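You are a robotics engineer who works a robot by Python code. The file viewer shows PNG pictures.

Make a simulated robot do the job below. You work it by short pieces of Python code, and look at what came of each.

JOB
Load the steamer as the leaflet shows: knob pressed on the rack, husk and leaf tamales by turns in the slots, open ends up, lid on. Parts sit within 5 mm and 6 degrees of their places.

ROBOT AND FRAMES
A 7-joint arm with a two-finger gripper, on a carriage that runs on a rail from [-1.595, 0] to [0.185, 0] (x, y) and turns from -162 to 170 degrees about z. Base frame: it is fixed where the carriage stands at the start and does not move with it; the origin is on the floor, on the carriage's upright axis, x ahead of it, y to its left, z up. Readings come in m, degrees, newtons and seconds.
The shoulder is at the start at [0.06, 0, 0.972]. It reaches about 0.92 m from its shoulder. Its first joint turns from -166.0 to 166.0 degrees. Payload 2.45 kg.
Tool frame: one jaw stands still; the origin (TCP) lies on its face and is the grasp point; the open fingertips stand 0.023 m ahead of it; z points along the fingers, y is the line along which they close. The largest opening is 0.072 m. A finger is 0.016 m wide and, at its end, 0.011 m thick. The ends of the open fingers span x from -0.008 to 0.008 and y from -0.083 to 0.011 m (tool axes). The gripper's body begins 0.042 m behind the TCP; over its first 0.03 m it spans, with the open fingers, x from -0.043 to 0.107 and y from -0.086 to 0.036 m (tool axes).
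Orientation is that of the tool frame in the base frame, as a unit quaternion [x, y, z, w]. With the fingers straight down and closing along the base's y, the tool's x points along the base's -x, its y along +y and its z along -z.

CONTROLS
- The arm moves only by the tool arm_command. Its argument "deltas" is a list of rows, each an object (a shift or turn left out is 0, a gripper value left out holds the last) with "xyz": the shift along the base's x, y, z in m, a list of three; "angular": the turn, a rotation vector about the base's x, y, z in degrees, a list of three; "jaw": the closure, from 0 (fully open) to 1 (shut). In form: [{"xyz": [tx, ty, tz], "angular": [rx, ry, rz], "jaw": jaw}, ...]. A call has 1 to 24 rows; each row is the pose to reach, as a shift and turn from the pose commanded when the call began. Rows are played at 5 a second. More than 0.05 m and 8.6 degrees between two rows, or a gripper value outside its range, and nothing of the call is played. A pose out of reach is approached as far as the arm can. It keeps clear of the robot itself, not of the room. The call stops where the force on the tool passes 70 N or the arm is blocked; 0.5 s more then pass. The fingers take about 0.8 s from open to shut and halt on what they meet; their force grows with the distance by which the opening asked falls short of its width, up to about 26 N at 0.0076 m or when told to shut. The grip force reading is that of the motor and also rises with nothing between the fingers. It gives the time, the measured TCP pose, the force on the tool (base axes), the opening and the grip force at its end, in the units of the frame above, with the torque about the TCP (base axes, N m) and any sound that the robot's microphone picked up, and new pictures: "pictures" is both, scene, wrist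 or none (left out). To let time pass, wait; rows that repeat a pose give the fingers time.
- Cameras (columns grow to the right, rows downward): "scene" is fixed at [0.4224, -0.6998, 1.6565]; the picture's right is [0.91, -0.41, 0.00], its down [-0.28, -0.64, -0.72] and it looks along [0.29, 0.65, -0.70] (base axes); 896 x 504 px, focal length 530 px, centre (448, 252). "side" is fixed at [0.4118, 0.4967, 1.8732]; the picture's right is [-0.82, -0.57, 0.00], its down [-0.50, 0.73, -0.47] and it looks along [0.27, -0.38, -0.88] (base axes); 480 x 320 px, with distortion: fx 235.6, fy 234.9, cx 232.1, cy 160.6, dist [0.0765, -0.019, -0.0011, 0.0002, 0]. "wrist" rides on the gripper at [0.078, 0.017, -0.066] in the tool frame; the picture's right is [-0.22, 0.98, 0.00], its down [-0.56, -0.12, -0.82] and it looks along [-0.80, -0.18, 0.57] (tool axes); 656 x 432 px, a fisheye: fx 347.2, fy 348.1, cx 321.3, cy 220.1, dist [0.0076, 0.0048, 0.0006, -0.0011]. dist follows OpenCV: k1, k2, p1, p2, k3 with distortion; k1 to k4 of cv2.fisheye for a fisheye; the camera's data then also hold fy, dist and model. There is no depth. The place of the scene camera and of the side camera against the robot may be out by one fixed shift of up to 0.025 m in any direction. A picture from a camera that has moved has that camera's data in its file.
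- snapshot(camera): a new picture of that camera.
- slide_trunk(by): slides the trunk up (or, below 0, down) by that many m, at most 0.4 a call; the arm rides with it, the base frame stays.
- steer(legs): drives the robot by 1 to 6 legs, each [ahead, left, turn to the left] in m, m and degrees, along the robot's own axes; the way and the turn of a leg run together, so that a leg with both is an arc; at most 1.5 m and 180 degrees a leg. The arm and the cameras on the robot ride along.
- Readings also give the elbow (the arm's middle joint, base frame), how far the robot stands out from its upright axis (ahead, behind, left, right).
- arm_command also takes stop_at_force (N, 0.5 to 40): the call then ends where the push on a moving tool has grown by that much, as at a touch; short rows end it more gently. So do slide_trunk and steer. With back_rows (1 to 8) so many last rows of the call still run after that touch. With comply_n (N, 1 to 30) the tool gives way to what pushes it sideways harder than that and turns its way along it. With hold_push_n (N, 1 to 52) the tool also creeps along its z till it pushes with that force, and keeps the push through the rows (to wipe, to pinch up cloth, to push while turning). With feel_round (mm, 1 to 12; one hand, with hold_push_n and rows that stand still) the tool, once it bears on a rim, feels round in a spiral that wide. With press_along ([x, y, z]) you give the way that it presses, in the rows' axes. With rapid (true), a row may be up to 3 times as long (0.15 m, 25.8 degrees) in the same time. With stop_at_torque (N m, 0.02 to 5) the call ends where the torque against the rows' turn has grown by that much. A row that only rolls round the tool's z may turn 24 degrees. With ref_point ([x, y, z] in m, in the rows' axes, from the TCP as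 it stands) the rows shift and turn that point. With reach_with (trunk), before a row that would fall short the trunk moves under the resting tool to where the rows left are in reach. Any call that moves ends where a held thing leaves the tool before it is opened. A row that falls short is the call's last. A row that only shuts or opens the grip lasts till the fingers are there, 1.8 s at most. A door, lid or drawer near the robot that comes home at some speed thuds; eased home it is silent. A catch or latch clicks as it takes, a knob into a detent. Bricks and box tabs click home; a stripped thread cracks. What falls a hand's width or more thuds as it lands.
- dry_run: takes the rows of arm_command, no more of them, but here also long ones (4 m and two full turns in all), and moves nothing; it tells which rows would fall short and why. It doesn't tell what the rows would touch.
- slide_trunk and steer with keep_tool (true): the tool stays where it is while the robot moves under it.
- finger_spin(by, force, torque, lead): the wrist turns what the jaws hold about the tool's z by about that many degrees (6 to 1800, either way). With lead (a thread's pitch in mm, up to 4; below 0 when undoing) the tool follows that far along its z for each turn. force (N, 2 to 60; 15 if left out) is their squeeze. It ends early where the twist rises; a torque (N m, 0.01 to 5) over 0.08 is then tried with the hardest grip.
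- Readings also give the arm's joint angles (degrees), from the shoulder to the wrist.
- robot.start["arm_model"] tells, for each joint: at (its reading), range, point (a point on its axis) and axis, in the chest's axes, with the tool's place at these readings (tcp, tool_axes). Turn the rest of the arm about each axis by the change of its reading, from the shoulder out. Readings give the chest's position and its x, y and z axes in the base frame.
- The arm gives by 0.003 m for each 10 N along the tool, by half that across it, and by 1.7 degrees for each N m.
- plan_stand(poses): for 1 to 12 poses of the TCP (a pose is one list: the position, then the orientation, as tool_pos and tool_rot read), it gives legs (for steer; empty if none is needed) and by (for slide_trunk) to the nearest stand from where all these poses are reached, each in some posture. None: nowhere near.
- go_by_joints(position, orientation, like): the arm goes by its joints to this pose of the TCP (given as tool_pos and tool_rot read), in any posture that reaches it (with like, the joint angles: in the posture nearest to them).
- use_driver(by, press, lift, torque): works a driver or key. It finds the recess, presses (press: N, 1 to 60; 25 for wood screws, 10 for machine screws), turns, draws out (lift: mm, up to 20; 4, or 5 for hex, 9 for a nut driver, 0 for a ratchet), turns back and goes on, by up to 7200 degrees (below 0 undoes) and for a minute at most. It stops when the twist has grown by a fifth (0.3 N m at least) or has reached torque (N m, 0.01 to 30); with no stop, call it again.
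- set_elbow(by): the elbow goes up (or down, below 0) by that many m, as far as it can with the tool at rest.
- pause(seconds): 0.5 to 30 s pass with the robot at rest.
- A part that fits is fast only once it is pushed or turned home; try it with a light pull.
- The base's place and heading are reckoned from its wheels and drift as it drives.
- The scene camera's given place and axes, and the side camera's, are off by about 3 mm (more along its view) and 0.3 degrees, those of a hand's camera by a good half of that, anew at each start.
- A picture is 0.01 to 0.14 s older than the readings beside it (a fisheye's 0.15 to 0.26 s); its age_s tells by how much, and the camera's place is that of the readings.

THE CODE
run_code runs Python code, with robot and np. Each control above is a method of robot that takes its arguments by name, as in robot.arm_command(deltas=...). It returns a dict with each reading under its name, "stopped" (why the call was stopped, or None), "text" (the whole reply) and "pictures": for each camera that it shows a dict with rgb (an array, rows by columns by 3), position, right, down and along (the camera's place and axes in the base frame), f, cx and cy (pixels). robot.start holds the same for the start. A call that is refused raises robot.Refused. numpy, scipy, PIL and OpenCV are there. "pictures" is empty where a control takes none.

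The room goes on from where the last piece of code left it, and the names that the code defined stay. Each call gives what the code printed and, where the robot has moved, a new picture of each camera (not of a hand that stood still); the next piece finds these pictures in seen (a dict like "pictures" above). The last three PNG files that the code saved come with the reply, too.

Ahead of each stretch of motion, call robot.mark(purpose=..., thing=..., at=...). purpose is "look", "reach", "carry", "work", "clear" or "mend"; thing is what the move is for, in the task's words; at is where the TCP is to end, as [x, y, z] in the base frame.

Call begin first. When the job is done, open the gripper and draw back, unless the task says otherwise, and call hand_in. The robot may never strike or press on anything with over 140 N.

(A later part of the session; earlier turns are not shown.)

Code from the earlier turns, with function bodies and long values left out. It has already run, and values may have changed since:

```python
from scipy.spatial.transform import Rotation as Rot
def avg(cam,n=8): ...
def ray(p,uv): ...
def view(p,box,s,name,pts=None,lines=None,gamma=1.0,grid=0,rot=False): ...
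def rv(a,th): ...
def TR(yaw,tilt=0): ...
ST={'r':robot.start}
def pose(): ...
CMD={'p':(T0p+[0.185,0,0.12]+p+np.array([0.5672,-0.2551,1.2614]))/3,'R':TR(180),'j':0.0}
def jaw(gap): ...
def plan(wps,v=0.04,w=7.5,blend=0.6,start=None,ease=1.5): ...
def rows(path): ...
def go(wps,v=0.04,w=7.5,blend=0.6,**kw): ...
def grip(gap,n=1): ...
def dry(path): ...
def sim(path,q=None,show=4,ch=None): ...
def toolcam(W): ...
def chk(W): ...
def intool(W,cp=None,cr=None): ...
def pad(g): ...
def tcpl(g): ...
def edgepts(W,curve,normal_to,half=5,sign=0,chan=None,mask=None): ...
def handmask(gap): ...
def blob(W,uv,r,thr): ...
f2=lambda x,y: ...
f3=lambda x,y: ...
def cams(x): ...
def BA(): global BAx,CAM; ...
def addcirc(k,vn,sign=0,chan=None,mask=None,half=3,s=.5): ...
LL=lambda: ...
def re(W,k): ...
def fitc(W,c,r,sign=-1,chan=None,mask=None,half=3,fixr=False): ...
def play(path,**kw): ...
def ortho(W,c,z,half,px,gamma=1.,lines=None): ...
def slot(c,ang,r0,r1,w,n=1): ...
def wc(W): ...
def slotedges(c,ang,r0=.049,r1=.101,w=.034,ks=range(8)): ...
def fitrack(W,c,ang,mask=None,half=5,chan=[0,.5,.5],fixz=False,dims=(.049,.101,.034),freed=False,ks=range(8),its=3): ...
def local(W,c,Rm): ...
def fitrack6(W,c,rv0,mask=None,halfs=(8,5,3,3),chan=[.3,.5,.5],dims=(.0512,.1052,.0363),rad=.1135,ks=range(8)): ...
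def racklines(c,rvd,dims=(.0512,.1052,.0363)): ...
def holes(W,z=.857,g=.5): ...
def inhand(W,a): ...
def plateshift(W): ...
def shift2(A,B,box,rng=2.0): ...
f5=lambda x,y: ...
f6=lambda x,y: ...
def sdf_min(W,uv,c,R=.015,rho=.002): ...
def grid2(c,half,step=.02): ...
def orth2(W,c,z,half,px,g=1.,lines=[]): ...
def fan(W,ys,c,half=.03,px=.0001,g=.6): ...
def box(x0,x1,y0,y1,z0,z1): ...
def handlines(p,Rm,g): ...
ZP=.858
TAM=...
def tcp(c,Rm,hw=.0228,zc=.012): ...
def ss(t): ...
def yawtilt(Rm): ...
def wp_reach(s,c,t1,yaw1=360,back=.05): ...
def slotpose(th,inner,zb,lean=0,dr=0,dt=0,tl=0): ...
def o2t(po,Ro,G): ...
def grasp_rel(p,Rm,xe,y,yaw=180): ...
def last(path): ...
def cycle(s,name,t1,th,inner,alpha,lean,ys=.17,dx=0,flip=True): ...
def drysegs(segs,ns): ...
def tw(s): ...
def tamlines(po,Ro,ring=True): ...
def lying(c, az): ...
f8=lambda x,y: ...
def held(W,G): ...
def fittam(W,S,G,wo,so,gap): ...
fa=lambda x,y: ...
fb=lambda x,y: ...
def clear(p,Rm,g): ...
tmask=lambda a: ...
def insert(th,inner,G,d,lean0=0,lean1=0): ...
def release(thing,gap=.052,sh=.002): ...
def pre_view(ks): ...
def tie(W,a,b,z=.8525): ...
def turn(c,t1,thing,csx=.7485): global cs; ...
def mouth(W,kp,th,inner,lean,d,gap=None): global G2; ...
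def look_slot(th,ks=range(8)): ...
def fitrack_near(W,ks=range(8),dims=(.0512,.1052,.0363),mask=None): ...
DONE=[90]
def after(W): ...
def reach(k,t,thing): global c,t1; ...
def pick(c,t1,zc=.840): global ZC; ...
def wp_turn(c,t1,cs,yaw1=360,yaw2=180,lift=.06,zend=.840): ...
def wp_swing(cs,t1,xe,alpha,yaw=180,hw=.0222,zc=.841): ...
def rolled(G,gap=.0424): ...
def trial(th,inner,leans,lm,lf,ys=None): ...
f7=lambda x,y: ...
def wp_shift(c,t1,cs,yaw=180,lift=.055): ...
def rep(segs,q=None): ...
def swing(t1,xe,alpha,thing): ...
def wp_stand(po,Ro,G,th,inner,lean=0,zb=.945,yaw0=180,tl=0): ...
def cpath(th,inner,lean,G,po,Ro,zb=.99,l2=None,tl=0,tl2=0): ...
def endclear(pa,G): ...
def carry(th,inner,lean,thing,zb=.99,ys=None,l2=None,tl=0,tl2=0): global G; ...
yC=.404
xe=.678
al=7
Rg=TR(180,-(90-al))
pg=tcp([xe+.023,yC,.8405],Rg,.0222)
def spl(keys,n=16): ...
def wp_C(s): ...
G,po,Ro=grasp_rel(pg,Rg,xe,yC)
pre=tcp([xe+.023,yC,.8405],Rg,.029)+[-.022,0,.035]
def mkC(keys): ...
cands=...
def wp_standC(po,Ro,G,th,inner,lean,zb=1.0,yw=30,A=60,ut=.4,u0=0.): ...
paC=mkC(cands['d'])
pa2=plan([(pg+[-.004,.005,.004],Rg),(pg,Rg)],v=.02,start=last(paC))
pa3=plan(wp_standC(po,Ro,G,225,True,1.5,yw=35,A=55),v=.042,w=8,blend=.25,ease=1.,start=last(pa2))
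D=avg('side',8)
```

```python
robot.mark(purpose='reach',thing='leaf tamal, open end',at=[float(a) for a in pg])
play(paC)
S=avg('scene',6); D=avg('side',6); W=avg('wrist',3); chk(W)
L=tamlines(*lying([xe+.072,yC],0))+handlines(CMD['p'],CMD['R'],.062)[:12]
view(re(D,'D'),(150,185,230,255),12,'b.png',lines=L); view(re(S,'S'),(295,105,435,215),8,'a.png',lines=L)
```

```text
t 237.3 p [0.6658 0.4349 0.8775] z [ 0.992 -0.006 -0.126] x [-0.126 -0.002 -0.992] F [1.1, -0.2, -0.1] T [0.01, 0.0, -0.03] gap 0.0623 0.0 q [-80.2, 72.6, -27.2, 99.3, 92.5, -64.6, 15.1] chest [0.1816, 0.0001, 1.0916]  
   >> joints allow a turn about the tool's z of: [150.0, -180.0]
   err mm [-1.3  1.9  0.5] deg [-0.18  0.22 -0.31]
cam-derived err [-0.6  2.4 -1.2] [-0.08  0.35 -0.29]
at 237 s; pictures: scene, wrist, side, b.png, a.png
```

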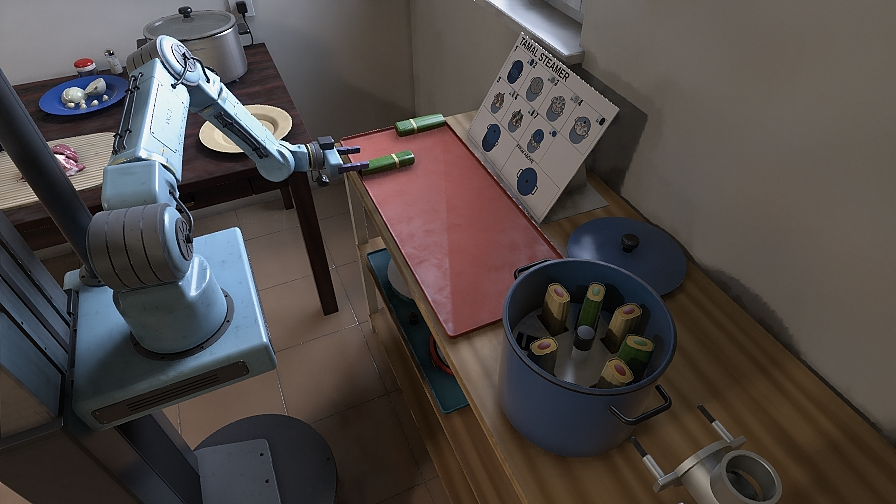

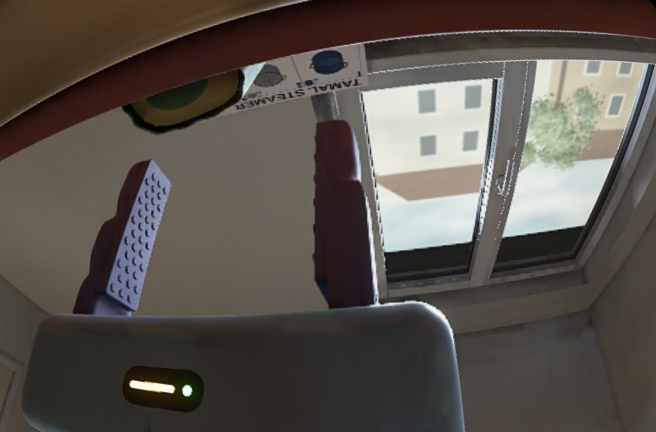

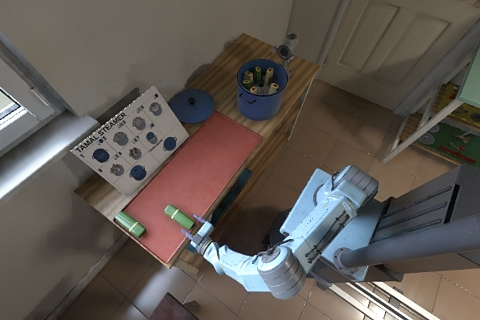

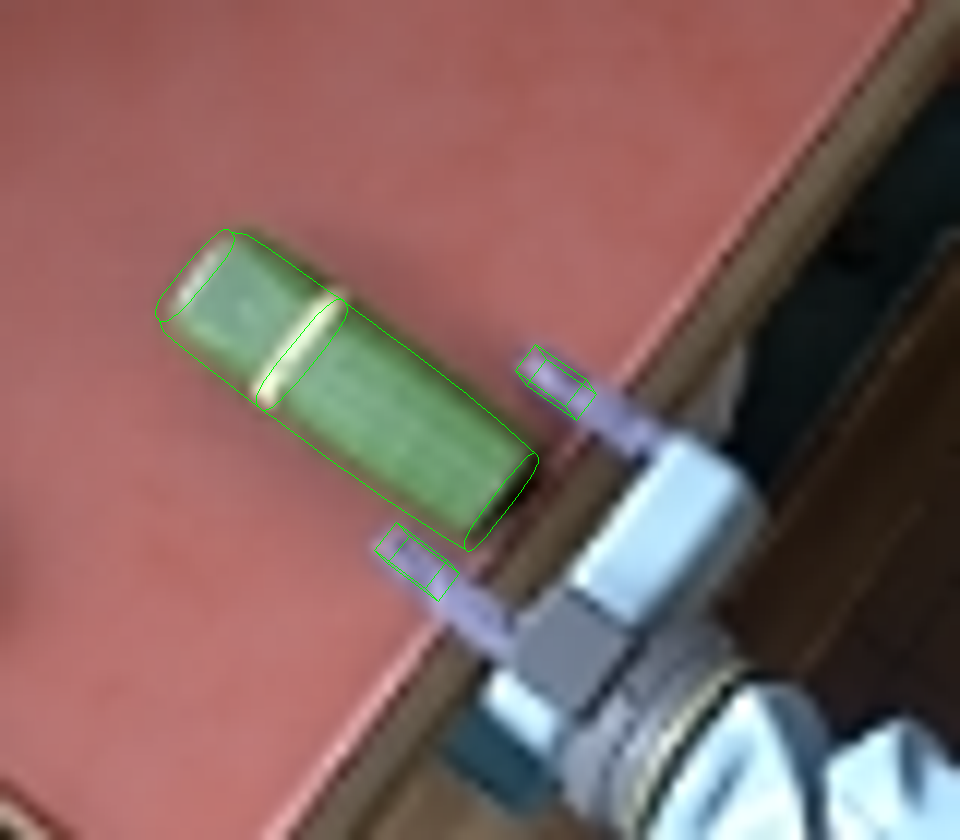

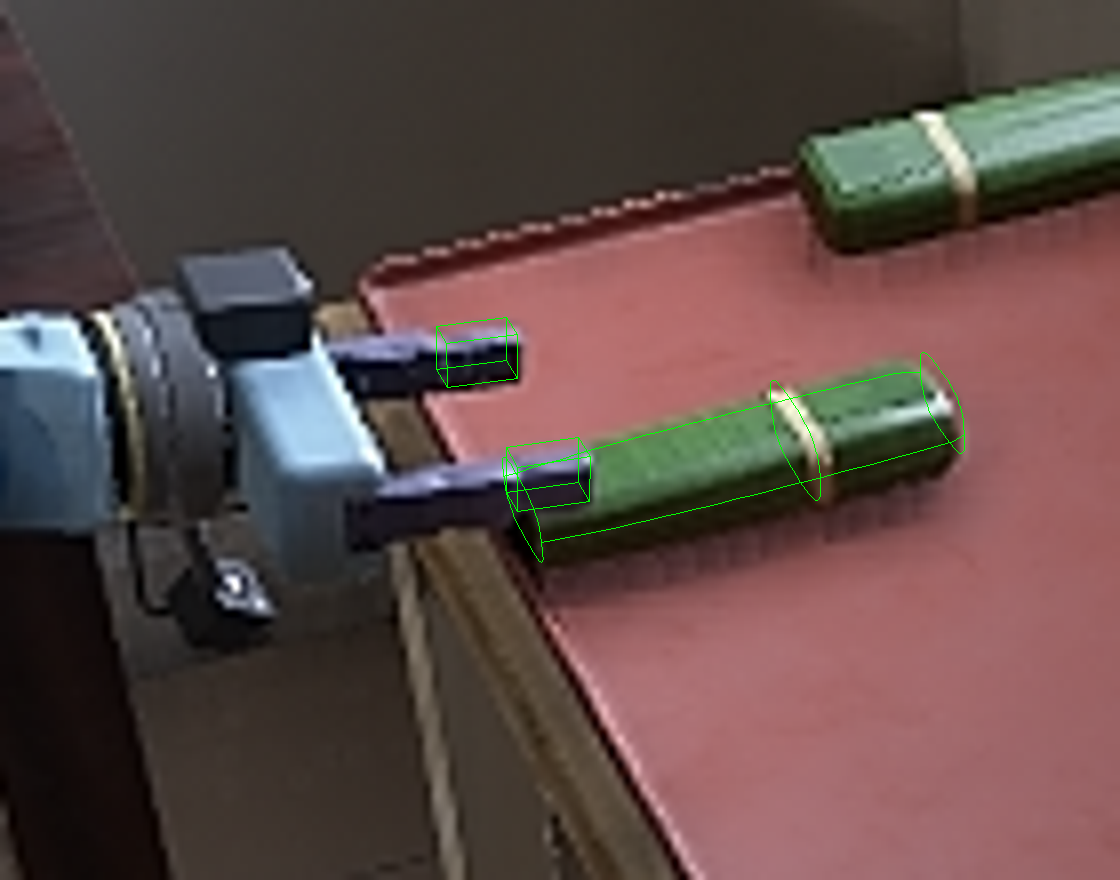

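```python
view(wc(W),(60,20,400,220),4,'a.png',lines=tamlines(*lying([xe+.072,yC],0)),gamma=.6)
Wc=wc(W)
for uv in ((123,108),(246,72),(186,92)):
    dd=ray(Wc,uv); print(np.array(Wc['position'])+dd*(xe-Wc['position'][0])/dd[0])
```

```text
[0.678  0.3789 0.8391]
[0.678  0.4218 0.8399]
[0.678  0.4024 0.8408]
at 237 s; pictures: a.png
```

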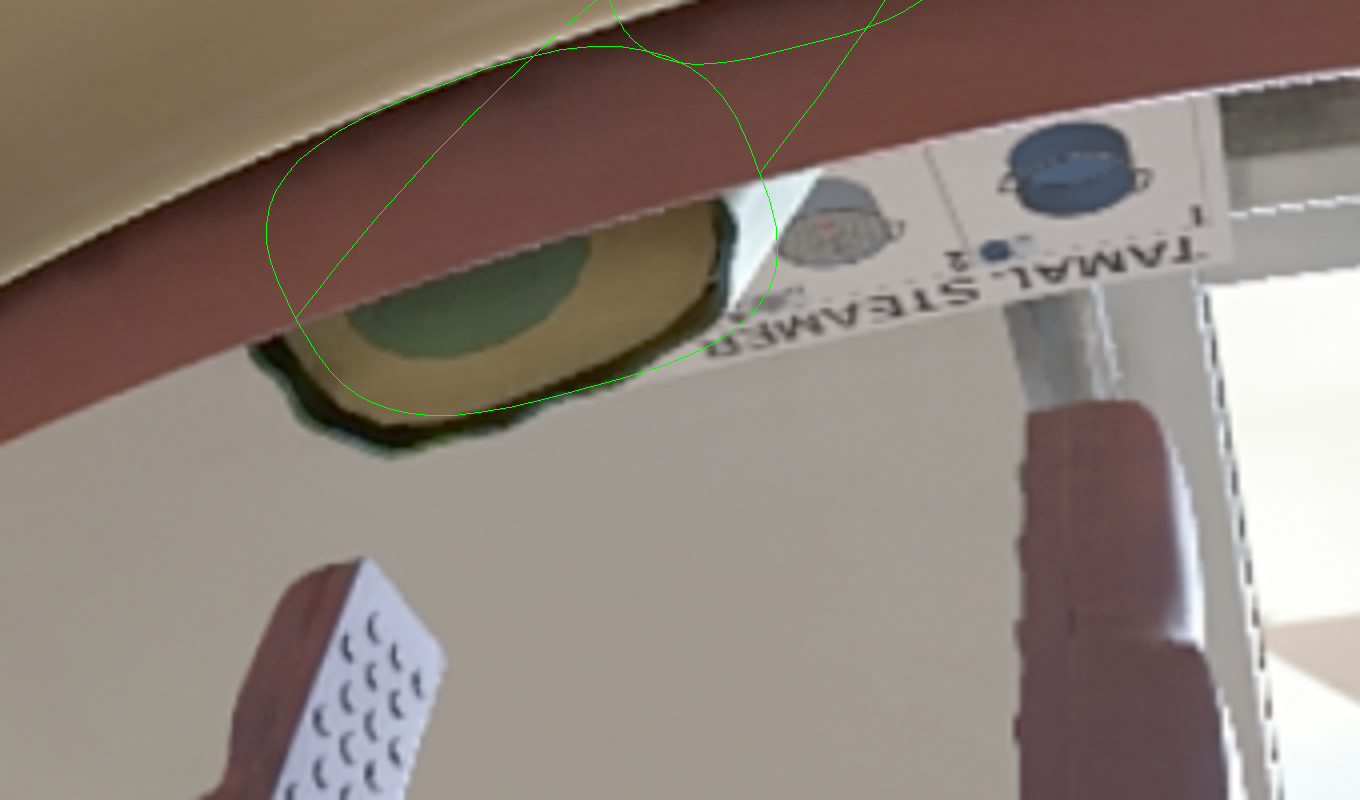

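```python
yC=.4028; pg=tcp([xe+.0235,yC,.8405],Rg,.0222)
go([(pg+[-.004,.005,.004],Rg,.060),(pg,Rg,.056)],v=.02)
assert np.linalg.norm(ST['r']['wrist_force'])<3.5
play([(CMD['p'],CMD['R'],1.)]); gap=ST['r']['finger_gap']; assert .039<gap<.047
G,po,Ro=grasp_rel(CMD['p'],CMD['R'],xe,yC); G[0][1]=-gap/2
th,inner=225,True
wpa=wp_standC(po,Ro,G,th,inner,1.5,yw=35,A=55)
for i,(p,Rm) in enumerate(wpa): print(i,(p+Rm@G[0]).round(3),np.round(yawtilt(Rm)))
for n in (18,19,20): 
    pa=plan(wpa[:n],v=.042,w=8,blend=.25,ease=1.); print(n,len(pa))
```

```text
t 238.4 p [0.6882 0.4257 0.8425] z [ 0.992  0.001 -0.127] x [-0.127 -0.002 -0.992] F [-0.2, -0.4, -0.1] T [0.02, -0.01, 0.0] gap 0.0564 0.1 q [-77.5, 77.6, -27.4, 95.4, 90.4, -64.2, 17.7] chest [0.1816, 0.0002, 1.0916]  
   >> joints allow a turn about the tool's z of: [150.0, -190.0]
   err mm [-1.4  0.7  0.5] deg [-0.08  0.29  0.09]
t 239.5 p [0.6885 0.4254 0.8429] z [ 0.992  0.001 -0.127] x [-0.127 -0.002 -0.992] F [-0.7, -0.4, -0.1] T [0.03, 0.01, 0.01] gap 0.0423 25.6 q [-77.5, 77.6, -27.5, 95.5, 90.4, -64.2, 17.7] chest [0.1816, 0.0001, 1.0916]  
   >> mean force: [0.15, 0.06, 0.16]
   >> joints allow a turn about the tool's z of: [150.0, -190.0]
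   err mm [-1.1  0.4  0.9] deg [-0.08  0.29  0.09]
0 [0.824 0.403 0.838] [183. -74.]
1 [0.827 0.404 0.838] [191. -65.]
2 [0.829 0.405 0.837] [200. -56.]
3 [0.83  0.407 0.837] [209. -46.]
4 [0.831 0.409 0.835] [214. -37.]
5 [0.832 0.41  0.834] [215. -28.]
6 [0.824 0.373 0.866] [215. -24.]
7 [0.807 0.289 0.896] [214. -19.]
8 [0.791 0.204 0.926] [212. -15.]
9 [0.781 0.141 0.954] [209. -10.]
10 [0.772 0.082 0.979] [205.  -6.]
11 [0.766 0.025 1.001] [200.  -1.]
12 [ 0.761 -0.028  1.02 ] [194.   3.]
13 [ 0.757 -0.078  1.035] [188.   8.]
14 [ 0.755 -0.125  1.046] [182.   8.]
15 [ 0.754 -0.169  1.053] [175.   8.]
16 [ 0.753 -0.209  1.055] [168.   8.]
17 [ 0.753 -0.246  1.055] [162.   8.]
18 [ 0.753 -0.279  1.055] [156.   7.]
19 [ 0.753 -0.309  1.055] [150.   7.]
20 [ 0.754 -0.335  1.055] [145.   7.]
21 [ 0.754 -0.357  1.055] [141.   7.]
22 [ 0.754 -0.375  1.055] [138.   7.]
23 [ 0.755 -0.389  1.05 ] [136.   7.]
24 [ 0.755 -0.398  1.04 ] [135.   7.]
25 [ 0.755 -0.402  1.035] [135.   7.]
26 [ 0.755 -0.402  1.   ] [135.   7.]
18 26
19 27
20 27
at 240 s; pictures: scene, wrist, side
```

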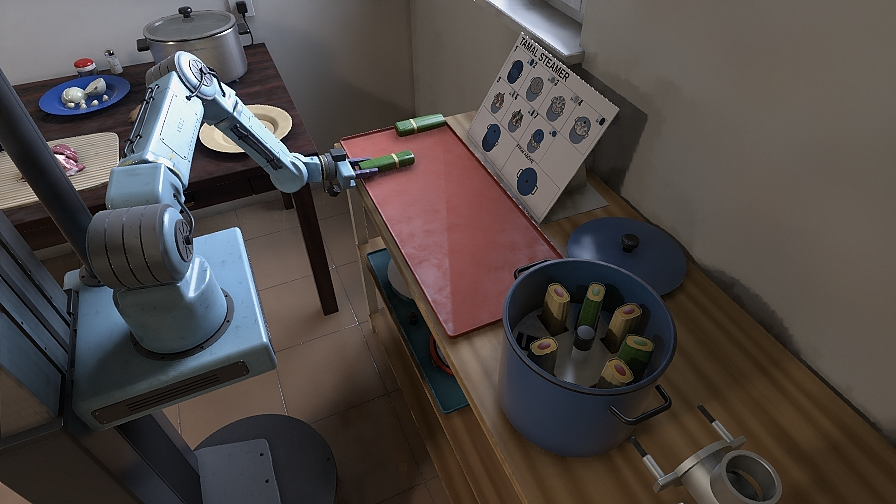

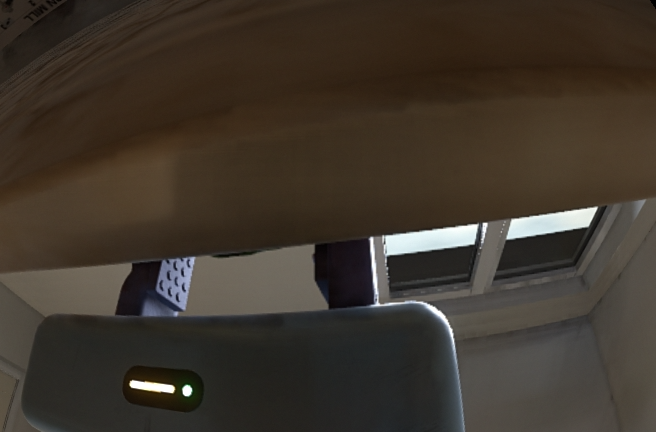

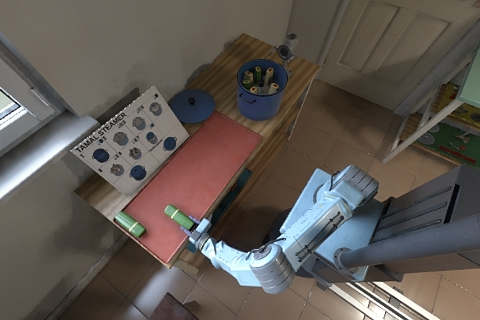

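```python
for n in range(22,14,-1):
    pa=plan(wpa[:n],v=.046,w=8.4,blend=.25,ease=1.)
    if len(pa)<=24: break
print(n,len(pa)); rep([pa]); t=robot.dry_run(deltas=rows(pa))['text']; print(t); assert t.startswith('every')
robot.mark(purpose='carry',thing='leaf tamal',at=[float(a) for a in o2t(*slotpose(th,inner,ZP),G)[0]])
play(pa)
W=avg('wrist',10); chk(W); S=avg('scene',3)
view(W,(165,5,345,265),5,'a.png',grid=20,gamma=.6)
```

```text
18 24
   24 end [ 13.  36. -18.  67. -24. 103. -43.] min [ 67. -25. -61. -44.] max [112.  85. 103.  19.] err 0.0 step 17.0
every row is in reach
t 244.8 p [ 0.7659 -0.2249  1.1858] z [-0.135  0.026 -0.99 ] x [-0.941  0.311  0.137] F [-0.2, -0.3, -1.6] T [0.01, -0.01, -0.01] gap 0.0423 25.4 q [15.8, 36.5, -13.0, 66.1, -27.1, 103.7, -41.9] chest [0.1817, 0.0002, 1.0918]  
   >> joints allow a turn about the tool's z of: [290.0, -140.0]
   err mm [ 0.3  0.4 -1.1] deg [ 0.15  0.27 -0.05]
cam-derived err [-0.1  1.8 -0.8] [0.03 0.38 0.12]
at 245 s; pictures: scene, wrist, side, a.png
```

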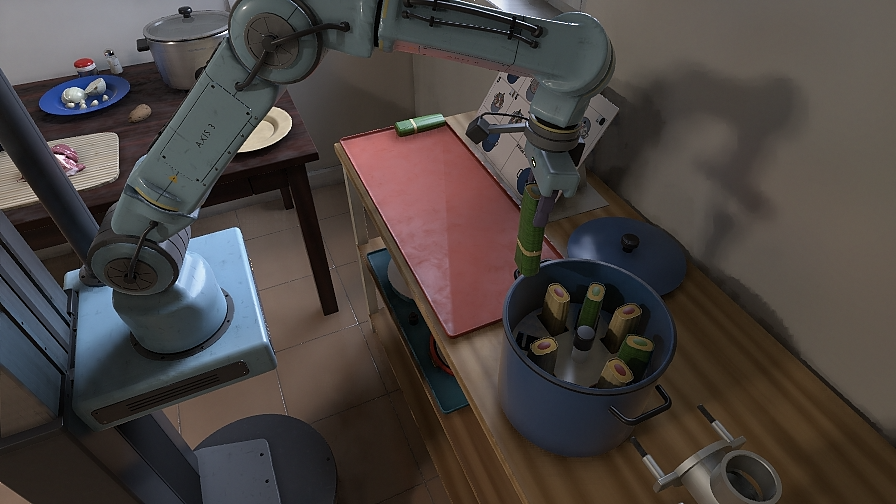

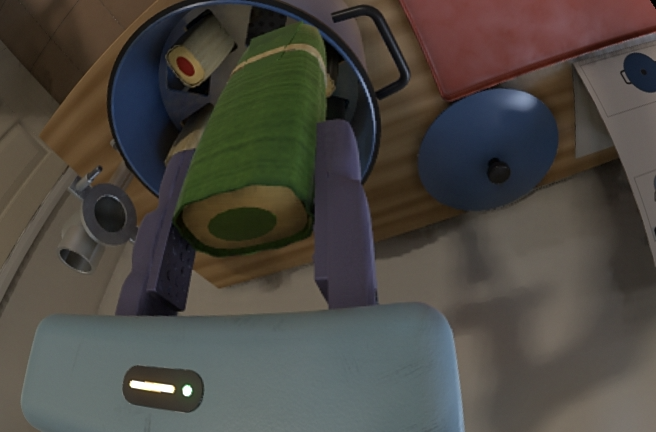

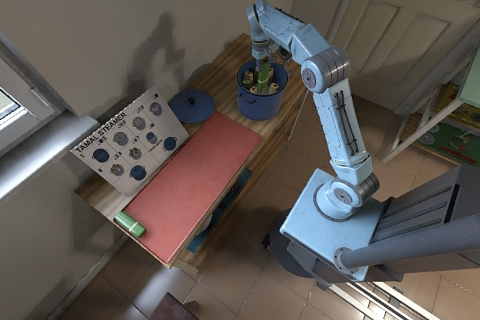

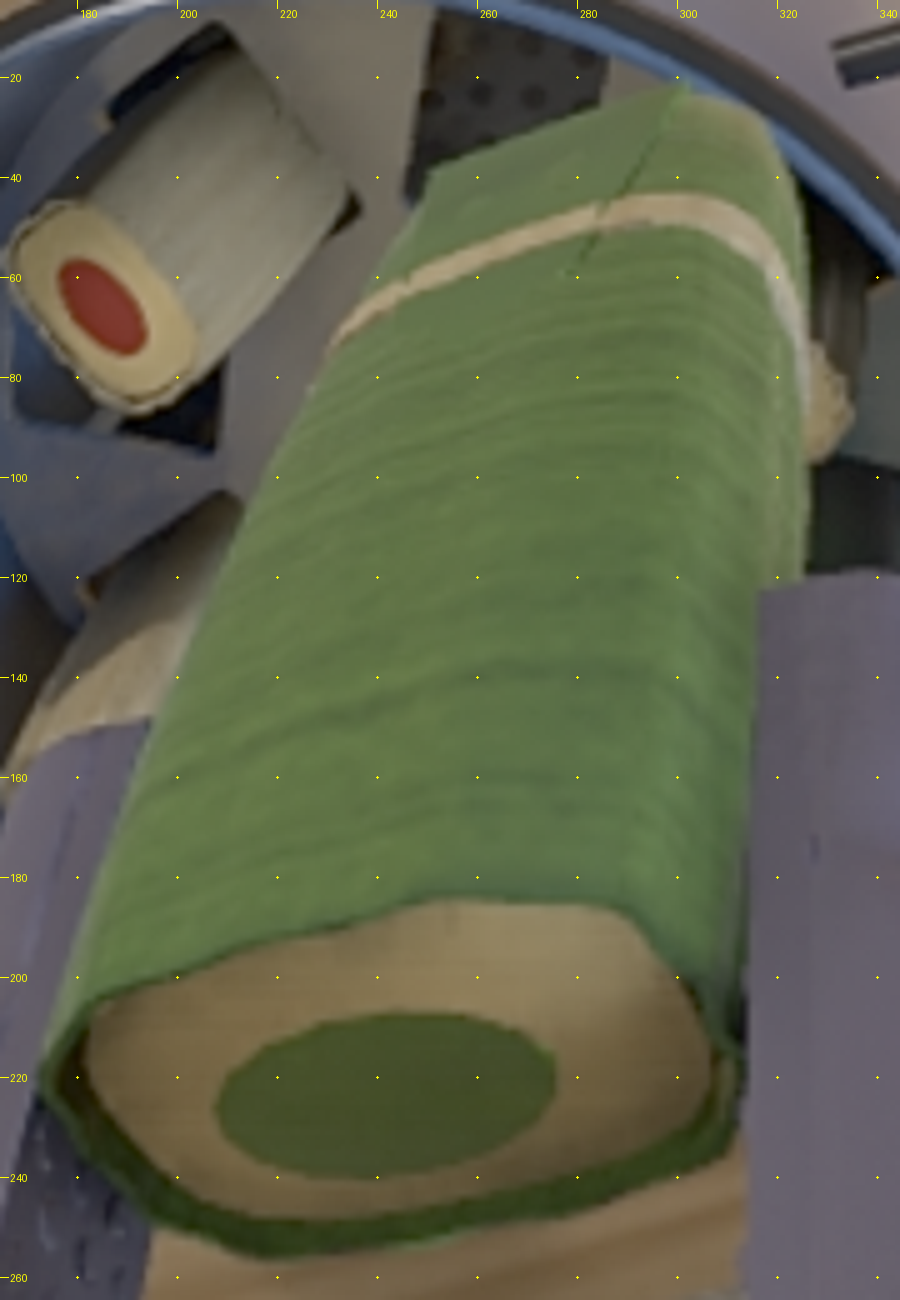

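```python
WL4=W
kp=[(687,84),(431,173),(603,213),(409,286),(385,1095)]; gap=ST['r']['finger_gap']
G2=fittam(W,None,G,dict(zip(('f+','f-','t+','t-','c'),[fa(*a) for a in kp])),{},gap)
d=np.array([-.0035,-.0015,0])
pe=o2t(*slotpose(th,inner,ZP,2),G2); print('clear',clear(*pe,gap),yawtilt(pe[1]))
def sp(zb,ln,tl=0,off=(0,0,0)):
    p,Rm=o2t(*slotpose(th,inner,zb,ln,tl=tl),G2); return (p+d+off,Rm)
pa=plan([sp(1.048,2,3,(0,.03,0)),sp(1.022,2,2),sp(.931,2.5)],v=.032,w=7,blend=.3); rep([pa]); endclear(pa,G2)
t=robot.dry_run(deltas=rows(pa))['text']; print(t); assert t.startswith('every')
play(pa); W=look_slot(th)
```

```text
shift [-1.7 -1.5 -2.2] rot [ 2.2 -0.6 -6.1] px [1.  0.3] end moved [-3.2 -4.6 -2.4] res [ 2.8 -1.6 -2.   1.   1.7 -0.1 -2.2  1.1  0.4 -0.6]
clear (5.2, 5.4) (128.66779008214334, 7.50896508275906)
   11 end [ 30.  57. -18.  49. -16. 101. -23.] min [ 42. -26. 101. -40.] max [ 66. -16. 113. -23.] err 0.0 step 5.0
(0.101, 1.056) (0.084, 1.055) (0.069, 1.053) (0.059, 1.051) (0.059, 1.049) (0.067, 1.044) (0.079, 1.025) (0.083, 0.998) (0.083, 0.968) (0.083, 0.941) (0.083, 0.931) 
every row is in reach
t 247.4 p [ 0.7735 -0.3868  1.0597] z [-0.093  0.091 -0.991] x [-0.621  0.773  0.13 ] F [0.3, 0.3, -1.6] T [0.03, -0.03, -0.02] gap 0.0423 25.0 q [29.7, 56.8, -17.6, 49.2, -15.6, 100.2, -23.1] chest [0.1818, 0.0, 1.0918]  
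   >> joints allow a turn about the tool's z of: [260.0, -160.0]
   err mm [-1.3  0.7 -1.2] deg [ 0.1  -0.13  0.21]
cam-derived err [-0.6  3.3 -1.4] [ 0.03 -0.22  0.18]
rack [ 0.8083 -0.3454  0.9198 -0.1918] 50 0.06 end [ 0.7515 -0.4001  0.9295] dr,dt mm 1.2 -1.2 dxy [-1.6646  0.0015] axis [-0.0269 -0.0304 -0.9992]
at 247 s; pictures: scene, wrist, side, a.png, b.png
```

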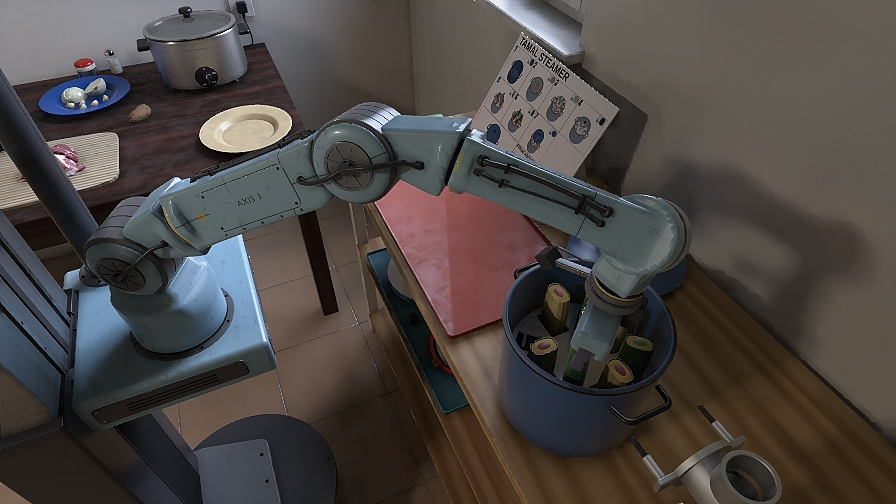

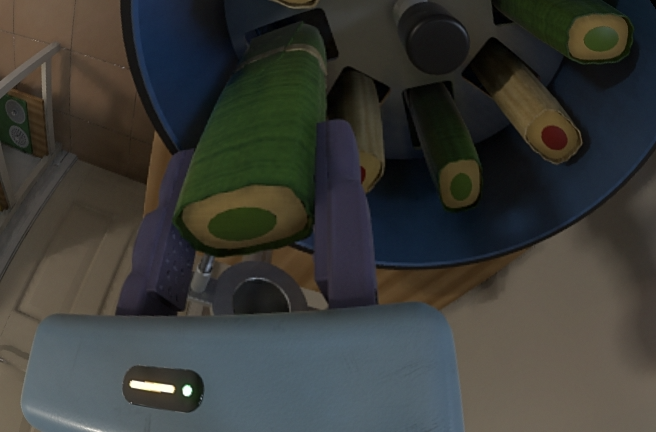

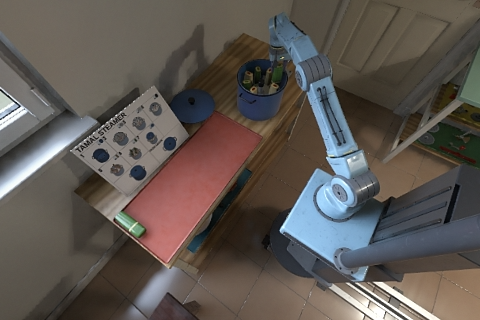

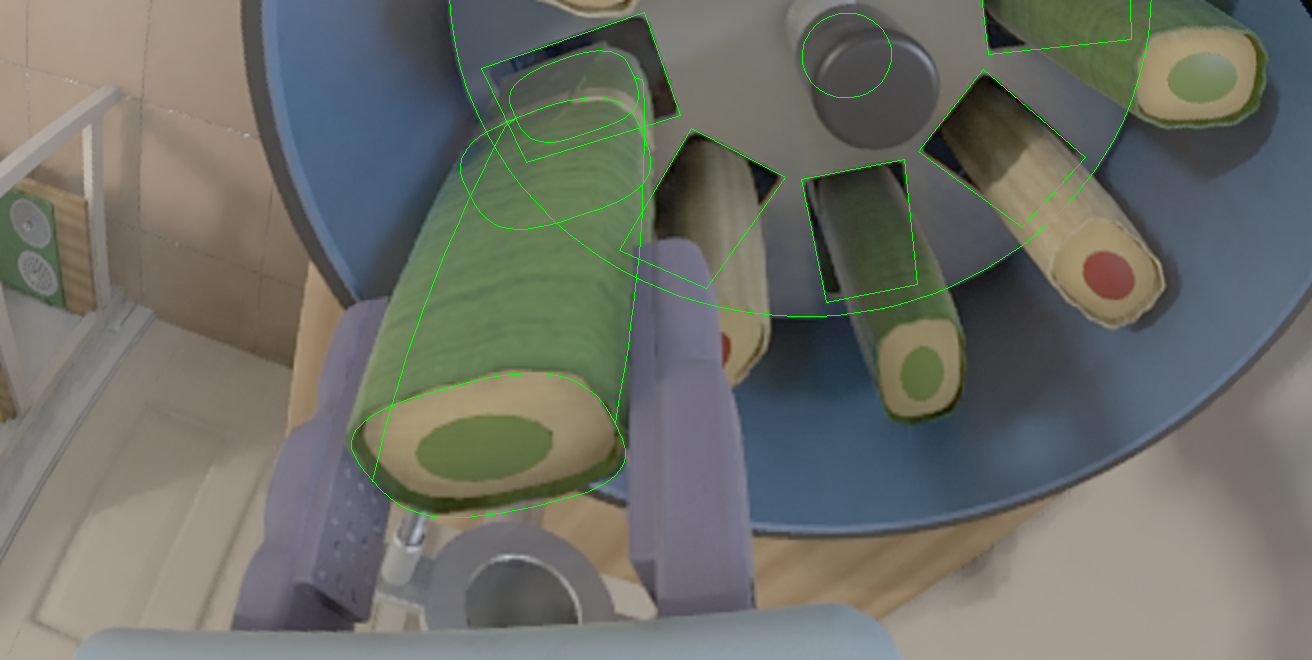

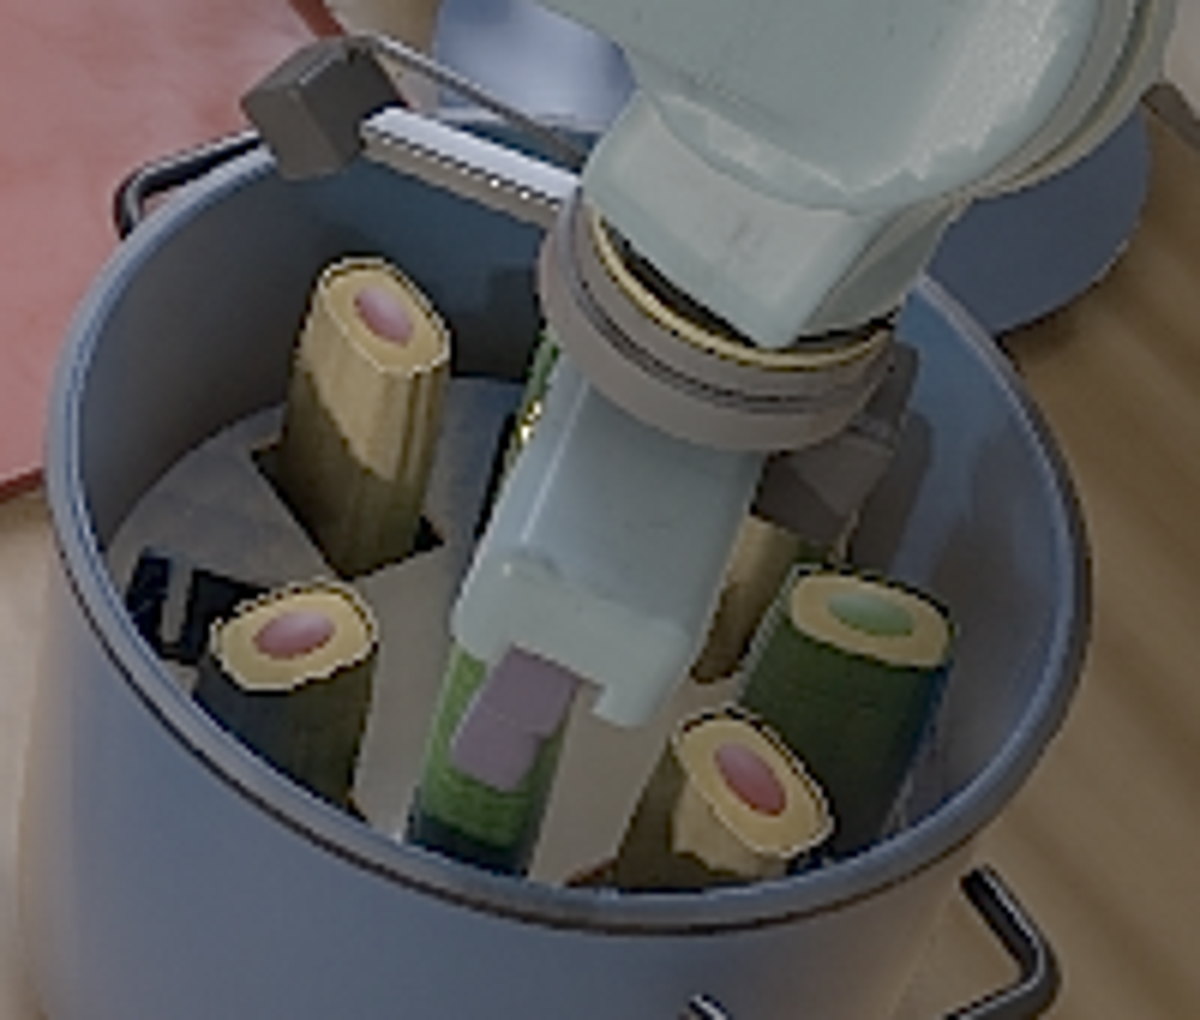

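```python
d=[-.0007,-.0003]
r=insert(th,inner,G2,d,2.5,2.2); W=look_slot(th)
```

```text
t 251.6 p [ 0.7749 -0.3886  0.9868] z [-0.094  0.089 -0.992] x [-0.621  0.773  0.129] F [-0.6, 0.4, -0.4] T [0.0, -0.01, 0.03] gap 0.0423 25.4 q [29.7, 60.7, -16.5, 54.0, -10.5, 88.7, -19.1] chest [0.1816, 0.0001, 1.0918] STOP stopped in row 18: the force on the tool changed by as much as was asked; the commanded pose now lies on the row's line, as far along as the tool got
   >> joints allow a turn about the tool's z of: [260.0, -170.0]
   >> stopped in row 18: the force on the tool changed by as much as was asked; the commanded pose now lies on the row's line, as far along as the tool got
cam-derived err [-1.   1.4 -0.6] [-0.16  0.07  0.26]
rack [ 0.8082 -0.3469  0.9231 -0.1176] 35 0.06 end [ 0.7515 -0.4031  0.8567] dr,dt mm -0.9 -0.3 dxy [0.4405 0.852 ] axis [-0.0283 -0.0301 -0.9991]
at 252 s; pictures: scene, wrist, side, a.png, b.png
```

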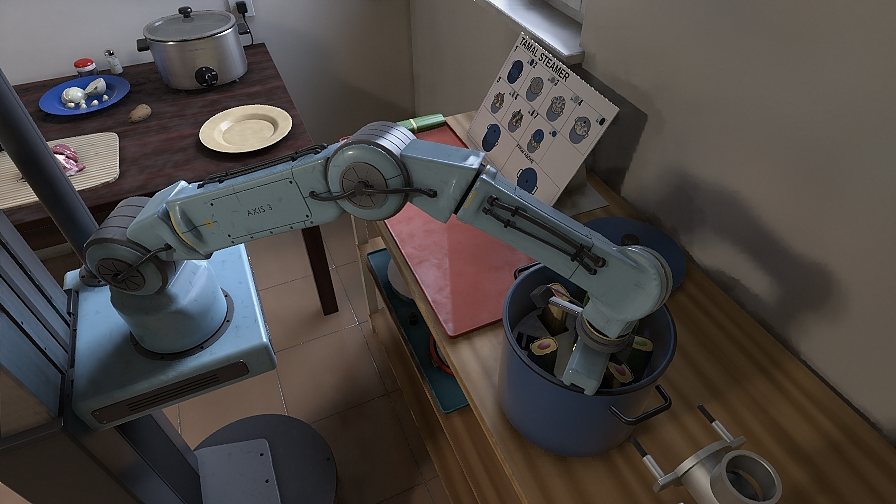

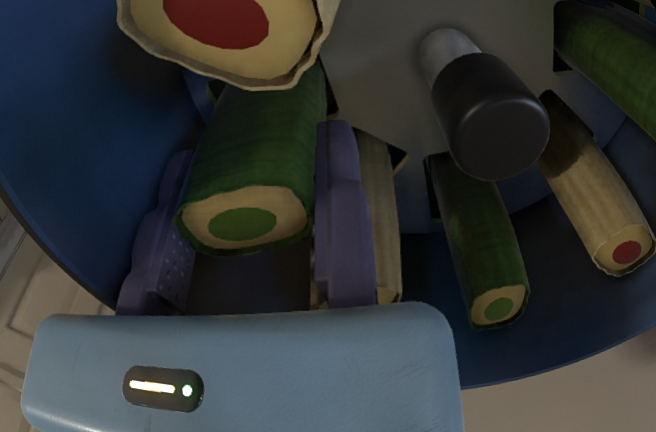

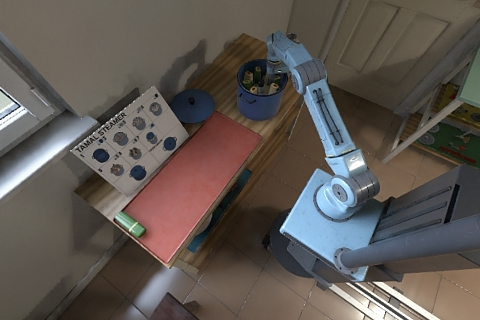

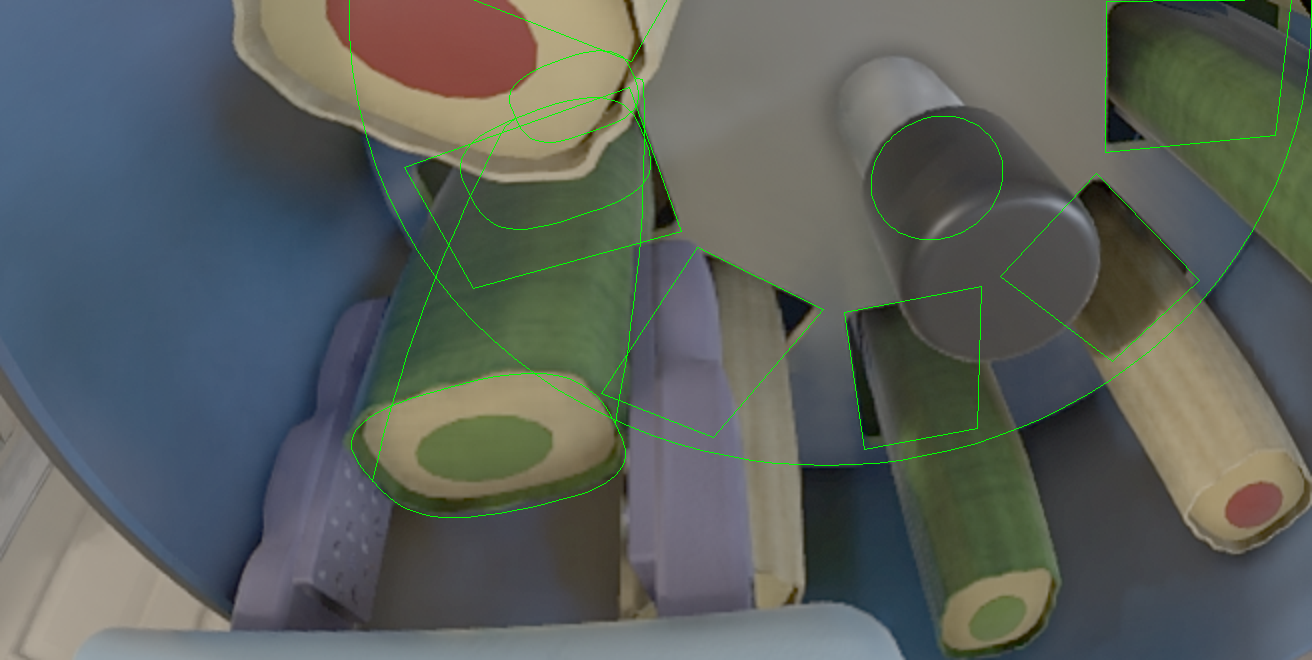

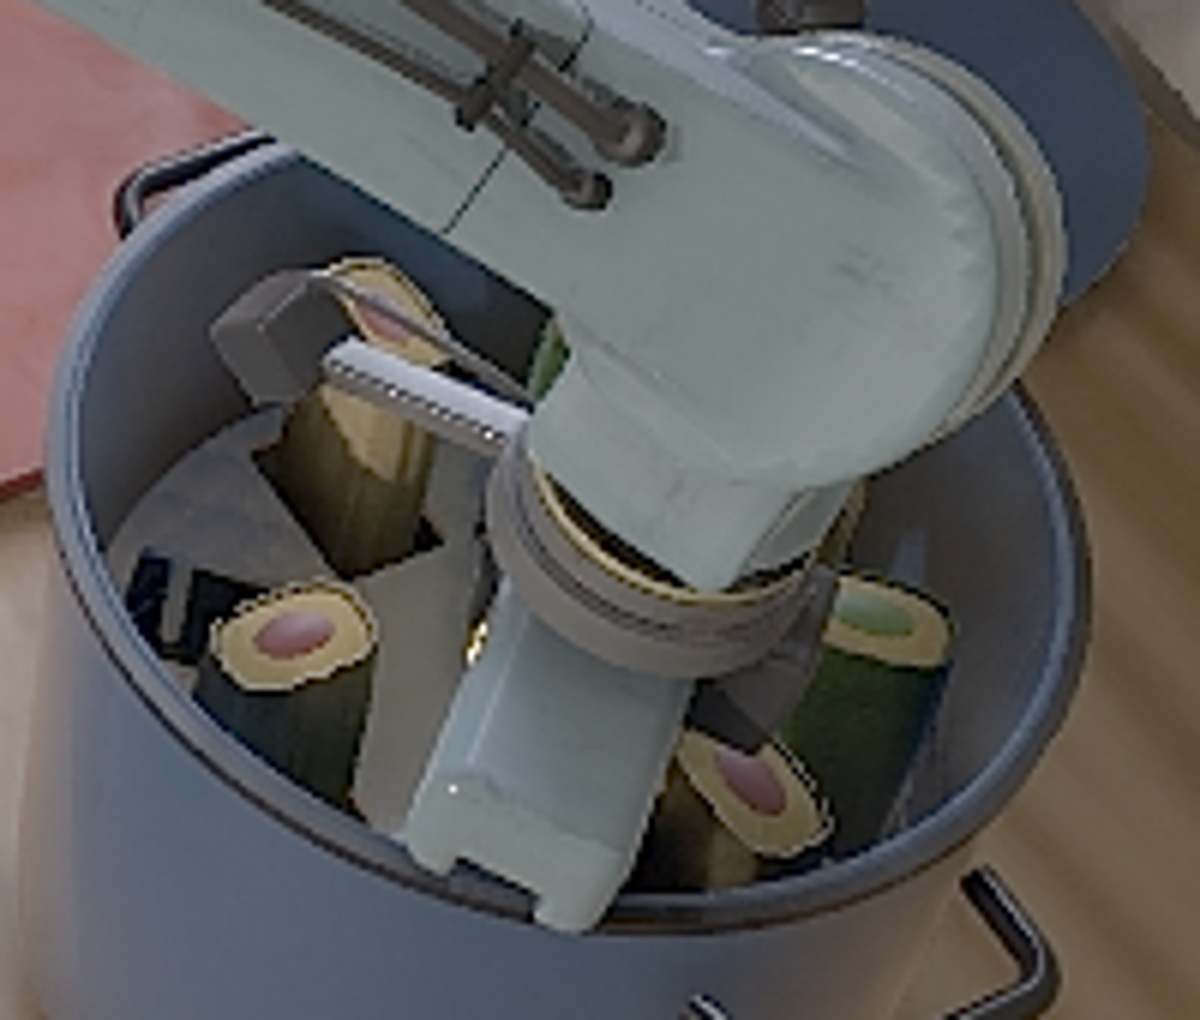

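```python
def release(thing,gap=.052,sh=.002,s0=0):
    p0=CMD['p'].copy(); Rr=CMD['R']; robot.mark(purpose='clear',thing=thing,at=[float(a) for a in p0+[0,0,.062]])
    play([(p0+[0,0,-.0003]+Rr[:,1]*s0,Rr,jaw(gap))])
    go([(p0+Rr[:,1]*sh+[0,0,.004],),(p0+Rr[:,1]*sh+[0,0,.062],)],v=.028,blend=.08)
    W=avg('wrist',10); chk(W); return W
W=release('leaf tamal',.0458,.0012,.0008); DONE.append(th); after(W)
S=avg('scene',8); D=avg('side',8)
view(re(D,'D'),(100,195,170,255),14,'b.png',lines=tamlines(*lying(TAM['H'],180)))
```

```text
t 252.1 p [ 0.7749 -0.3869  0.9873] z [-0.089  0.096 -0.991] x [-0.622  0.772  0.131] F [-0.9, -0.9, 0.5] T [0.04, 0.0, 0.02] gap 0.0455 0.3 q [29.9, 60.7, -16.3, 54.0, -10.3, 89.0, -19.3] chest [0.1816, 0.0001, 1.0918]  
   >> joints allow a turn about the tool's z of: [260.0, -170.0]
   err mm [-1.   1.1  0.3] deg [ 0.15 -0.17  0.29]
t 253.3 p [ 0.7732 -0.3878  1.0487] z [-0.089  0.096 -0.991] x [-0.622  0.772  0.131] F [0.4, 0.9, 0.3] T [-0.02, 0.02, 0.06] gap 0.0455 0.1 q [30.0, 57.6, -17.0, 49.4, -15.0, 98.9, -22.6] chest [0.1815, 0.0002, 1.0918]  
   >> joints allow a turn about the tool's z of: [260.0, -160.0]
   err mm [-3.1 -0.  -0.6] deg [ 0.15 -0.17  0.29]
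cam-derived err [-0.8  3.2 -1.4] [ 0.22 -0.17  0.42]
at 253 s; pictures: scene, wrist, side, c.png, b.png
```

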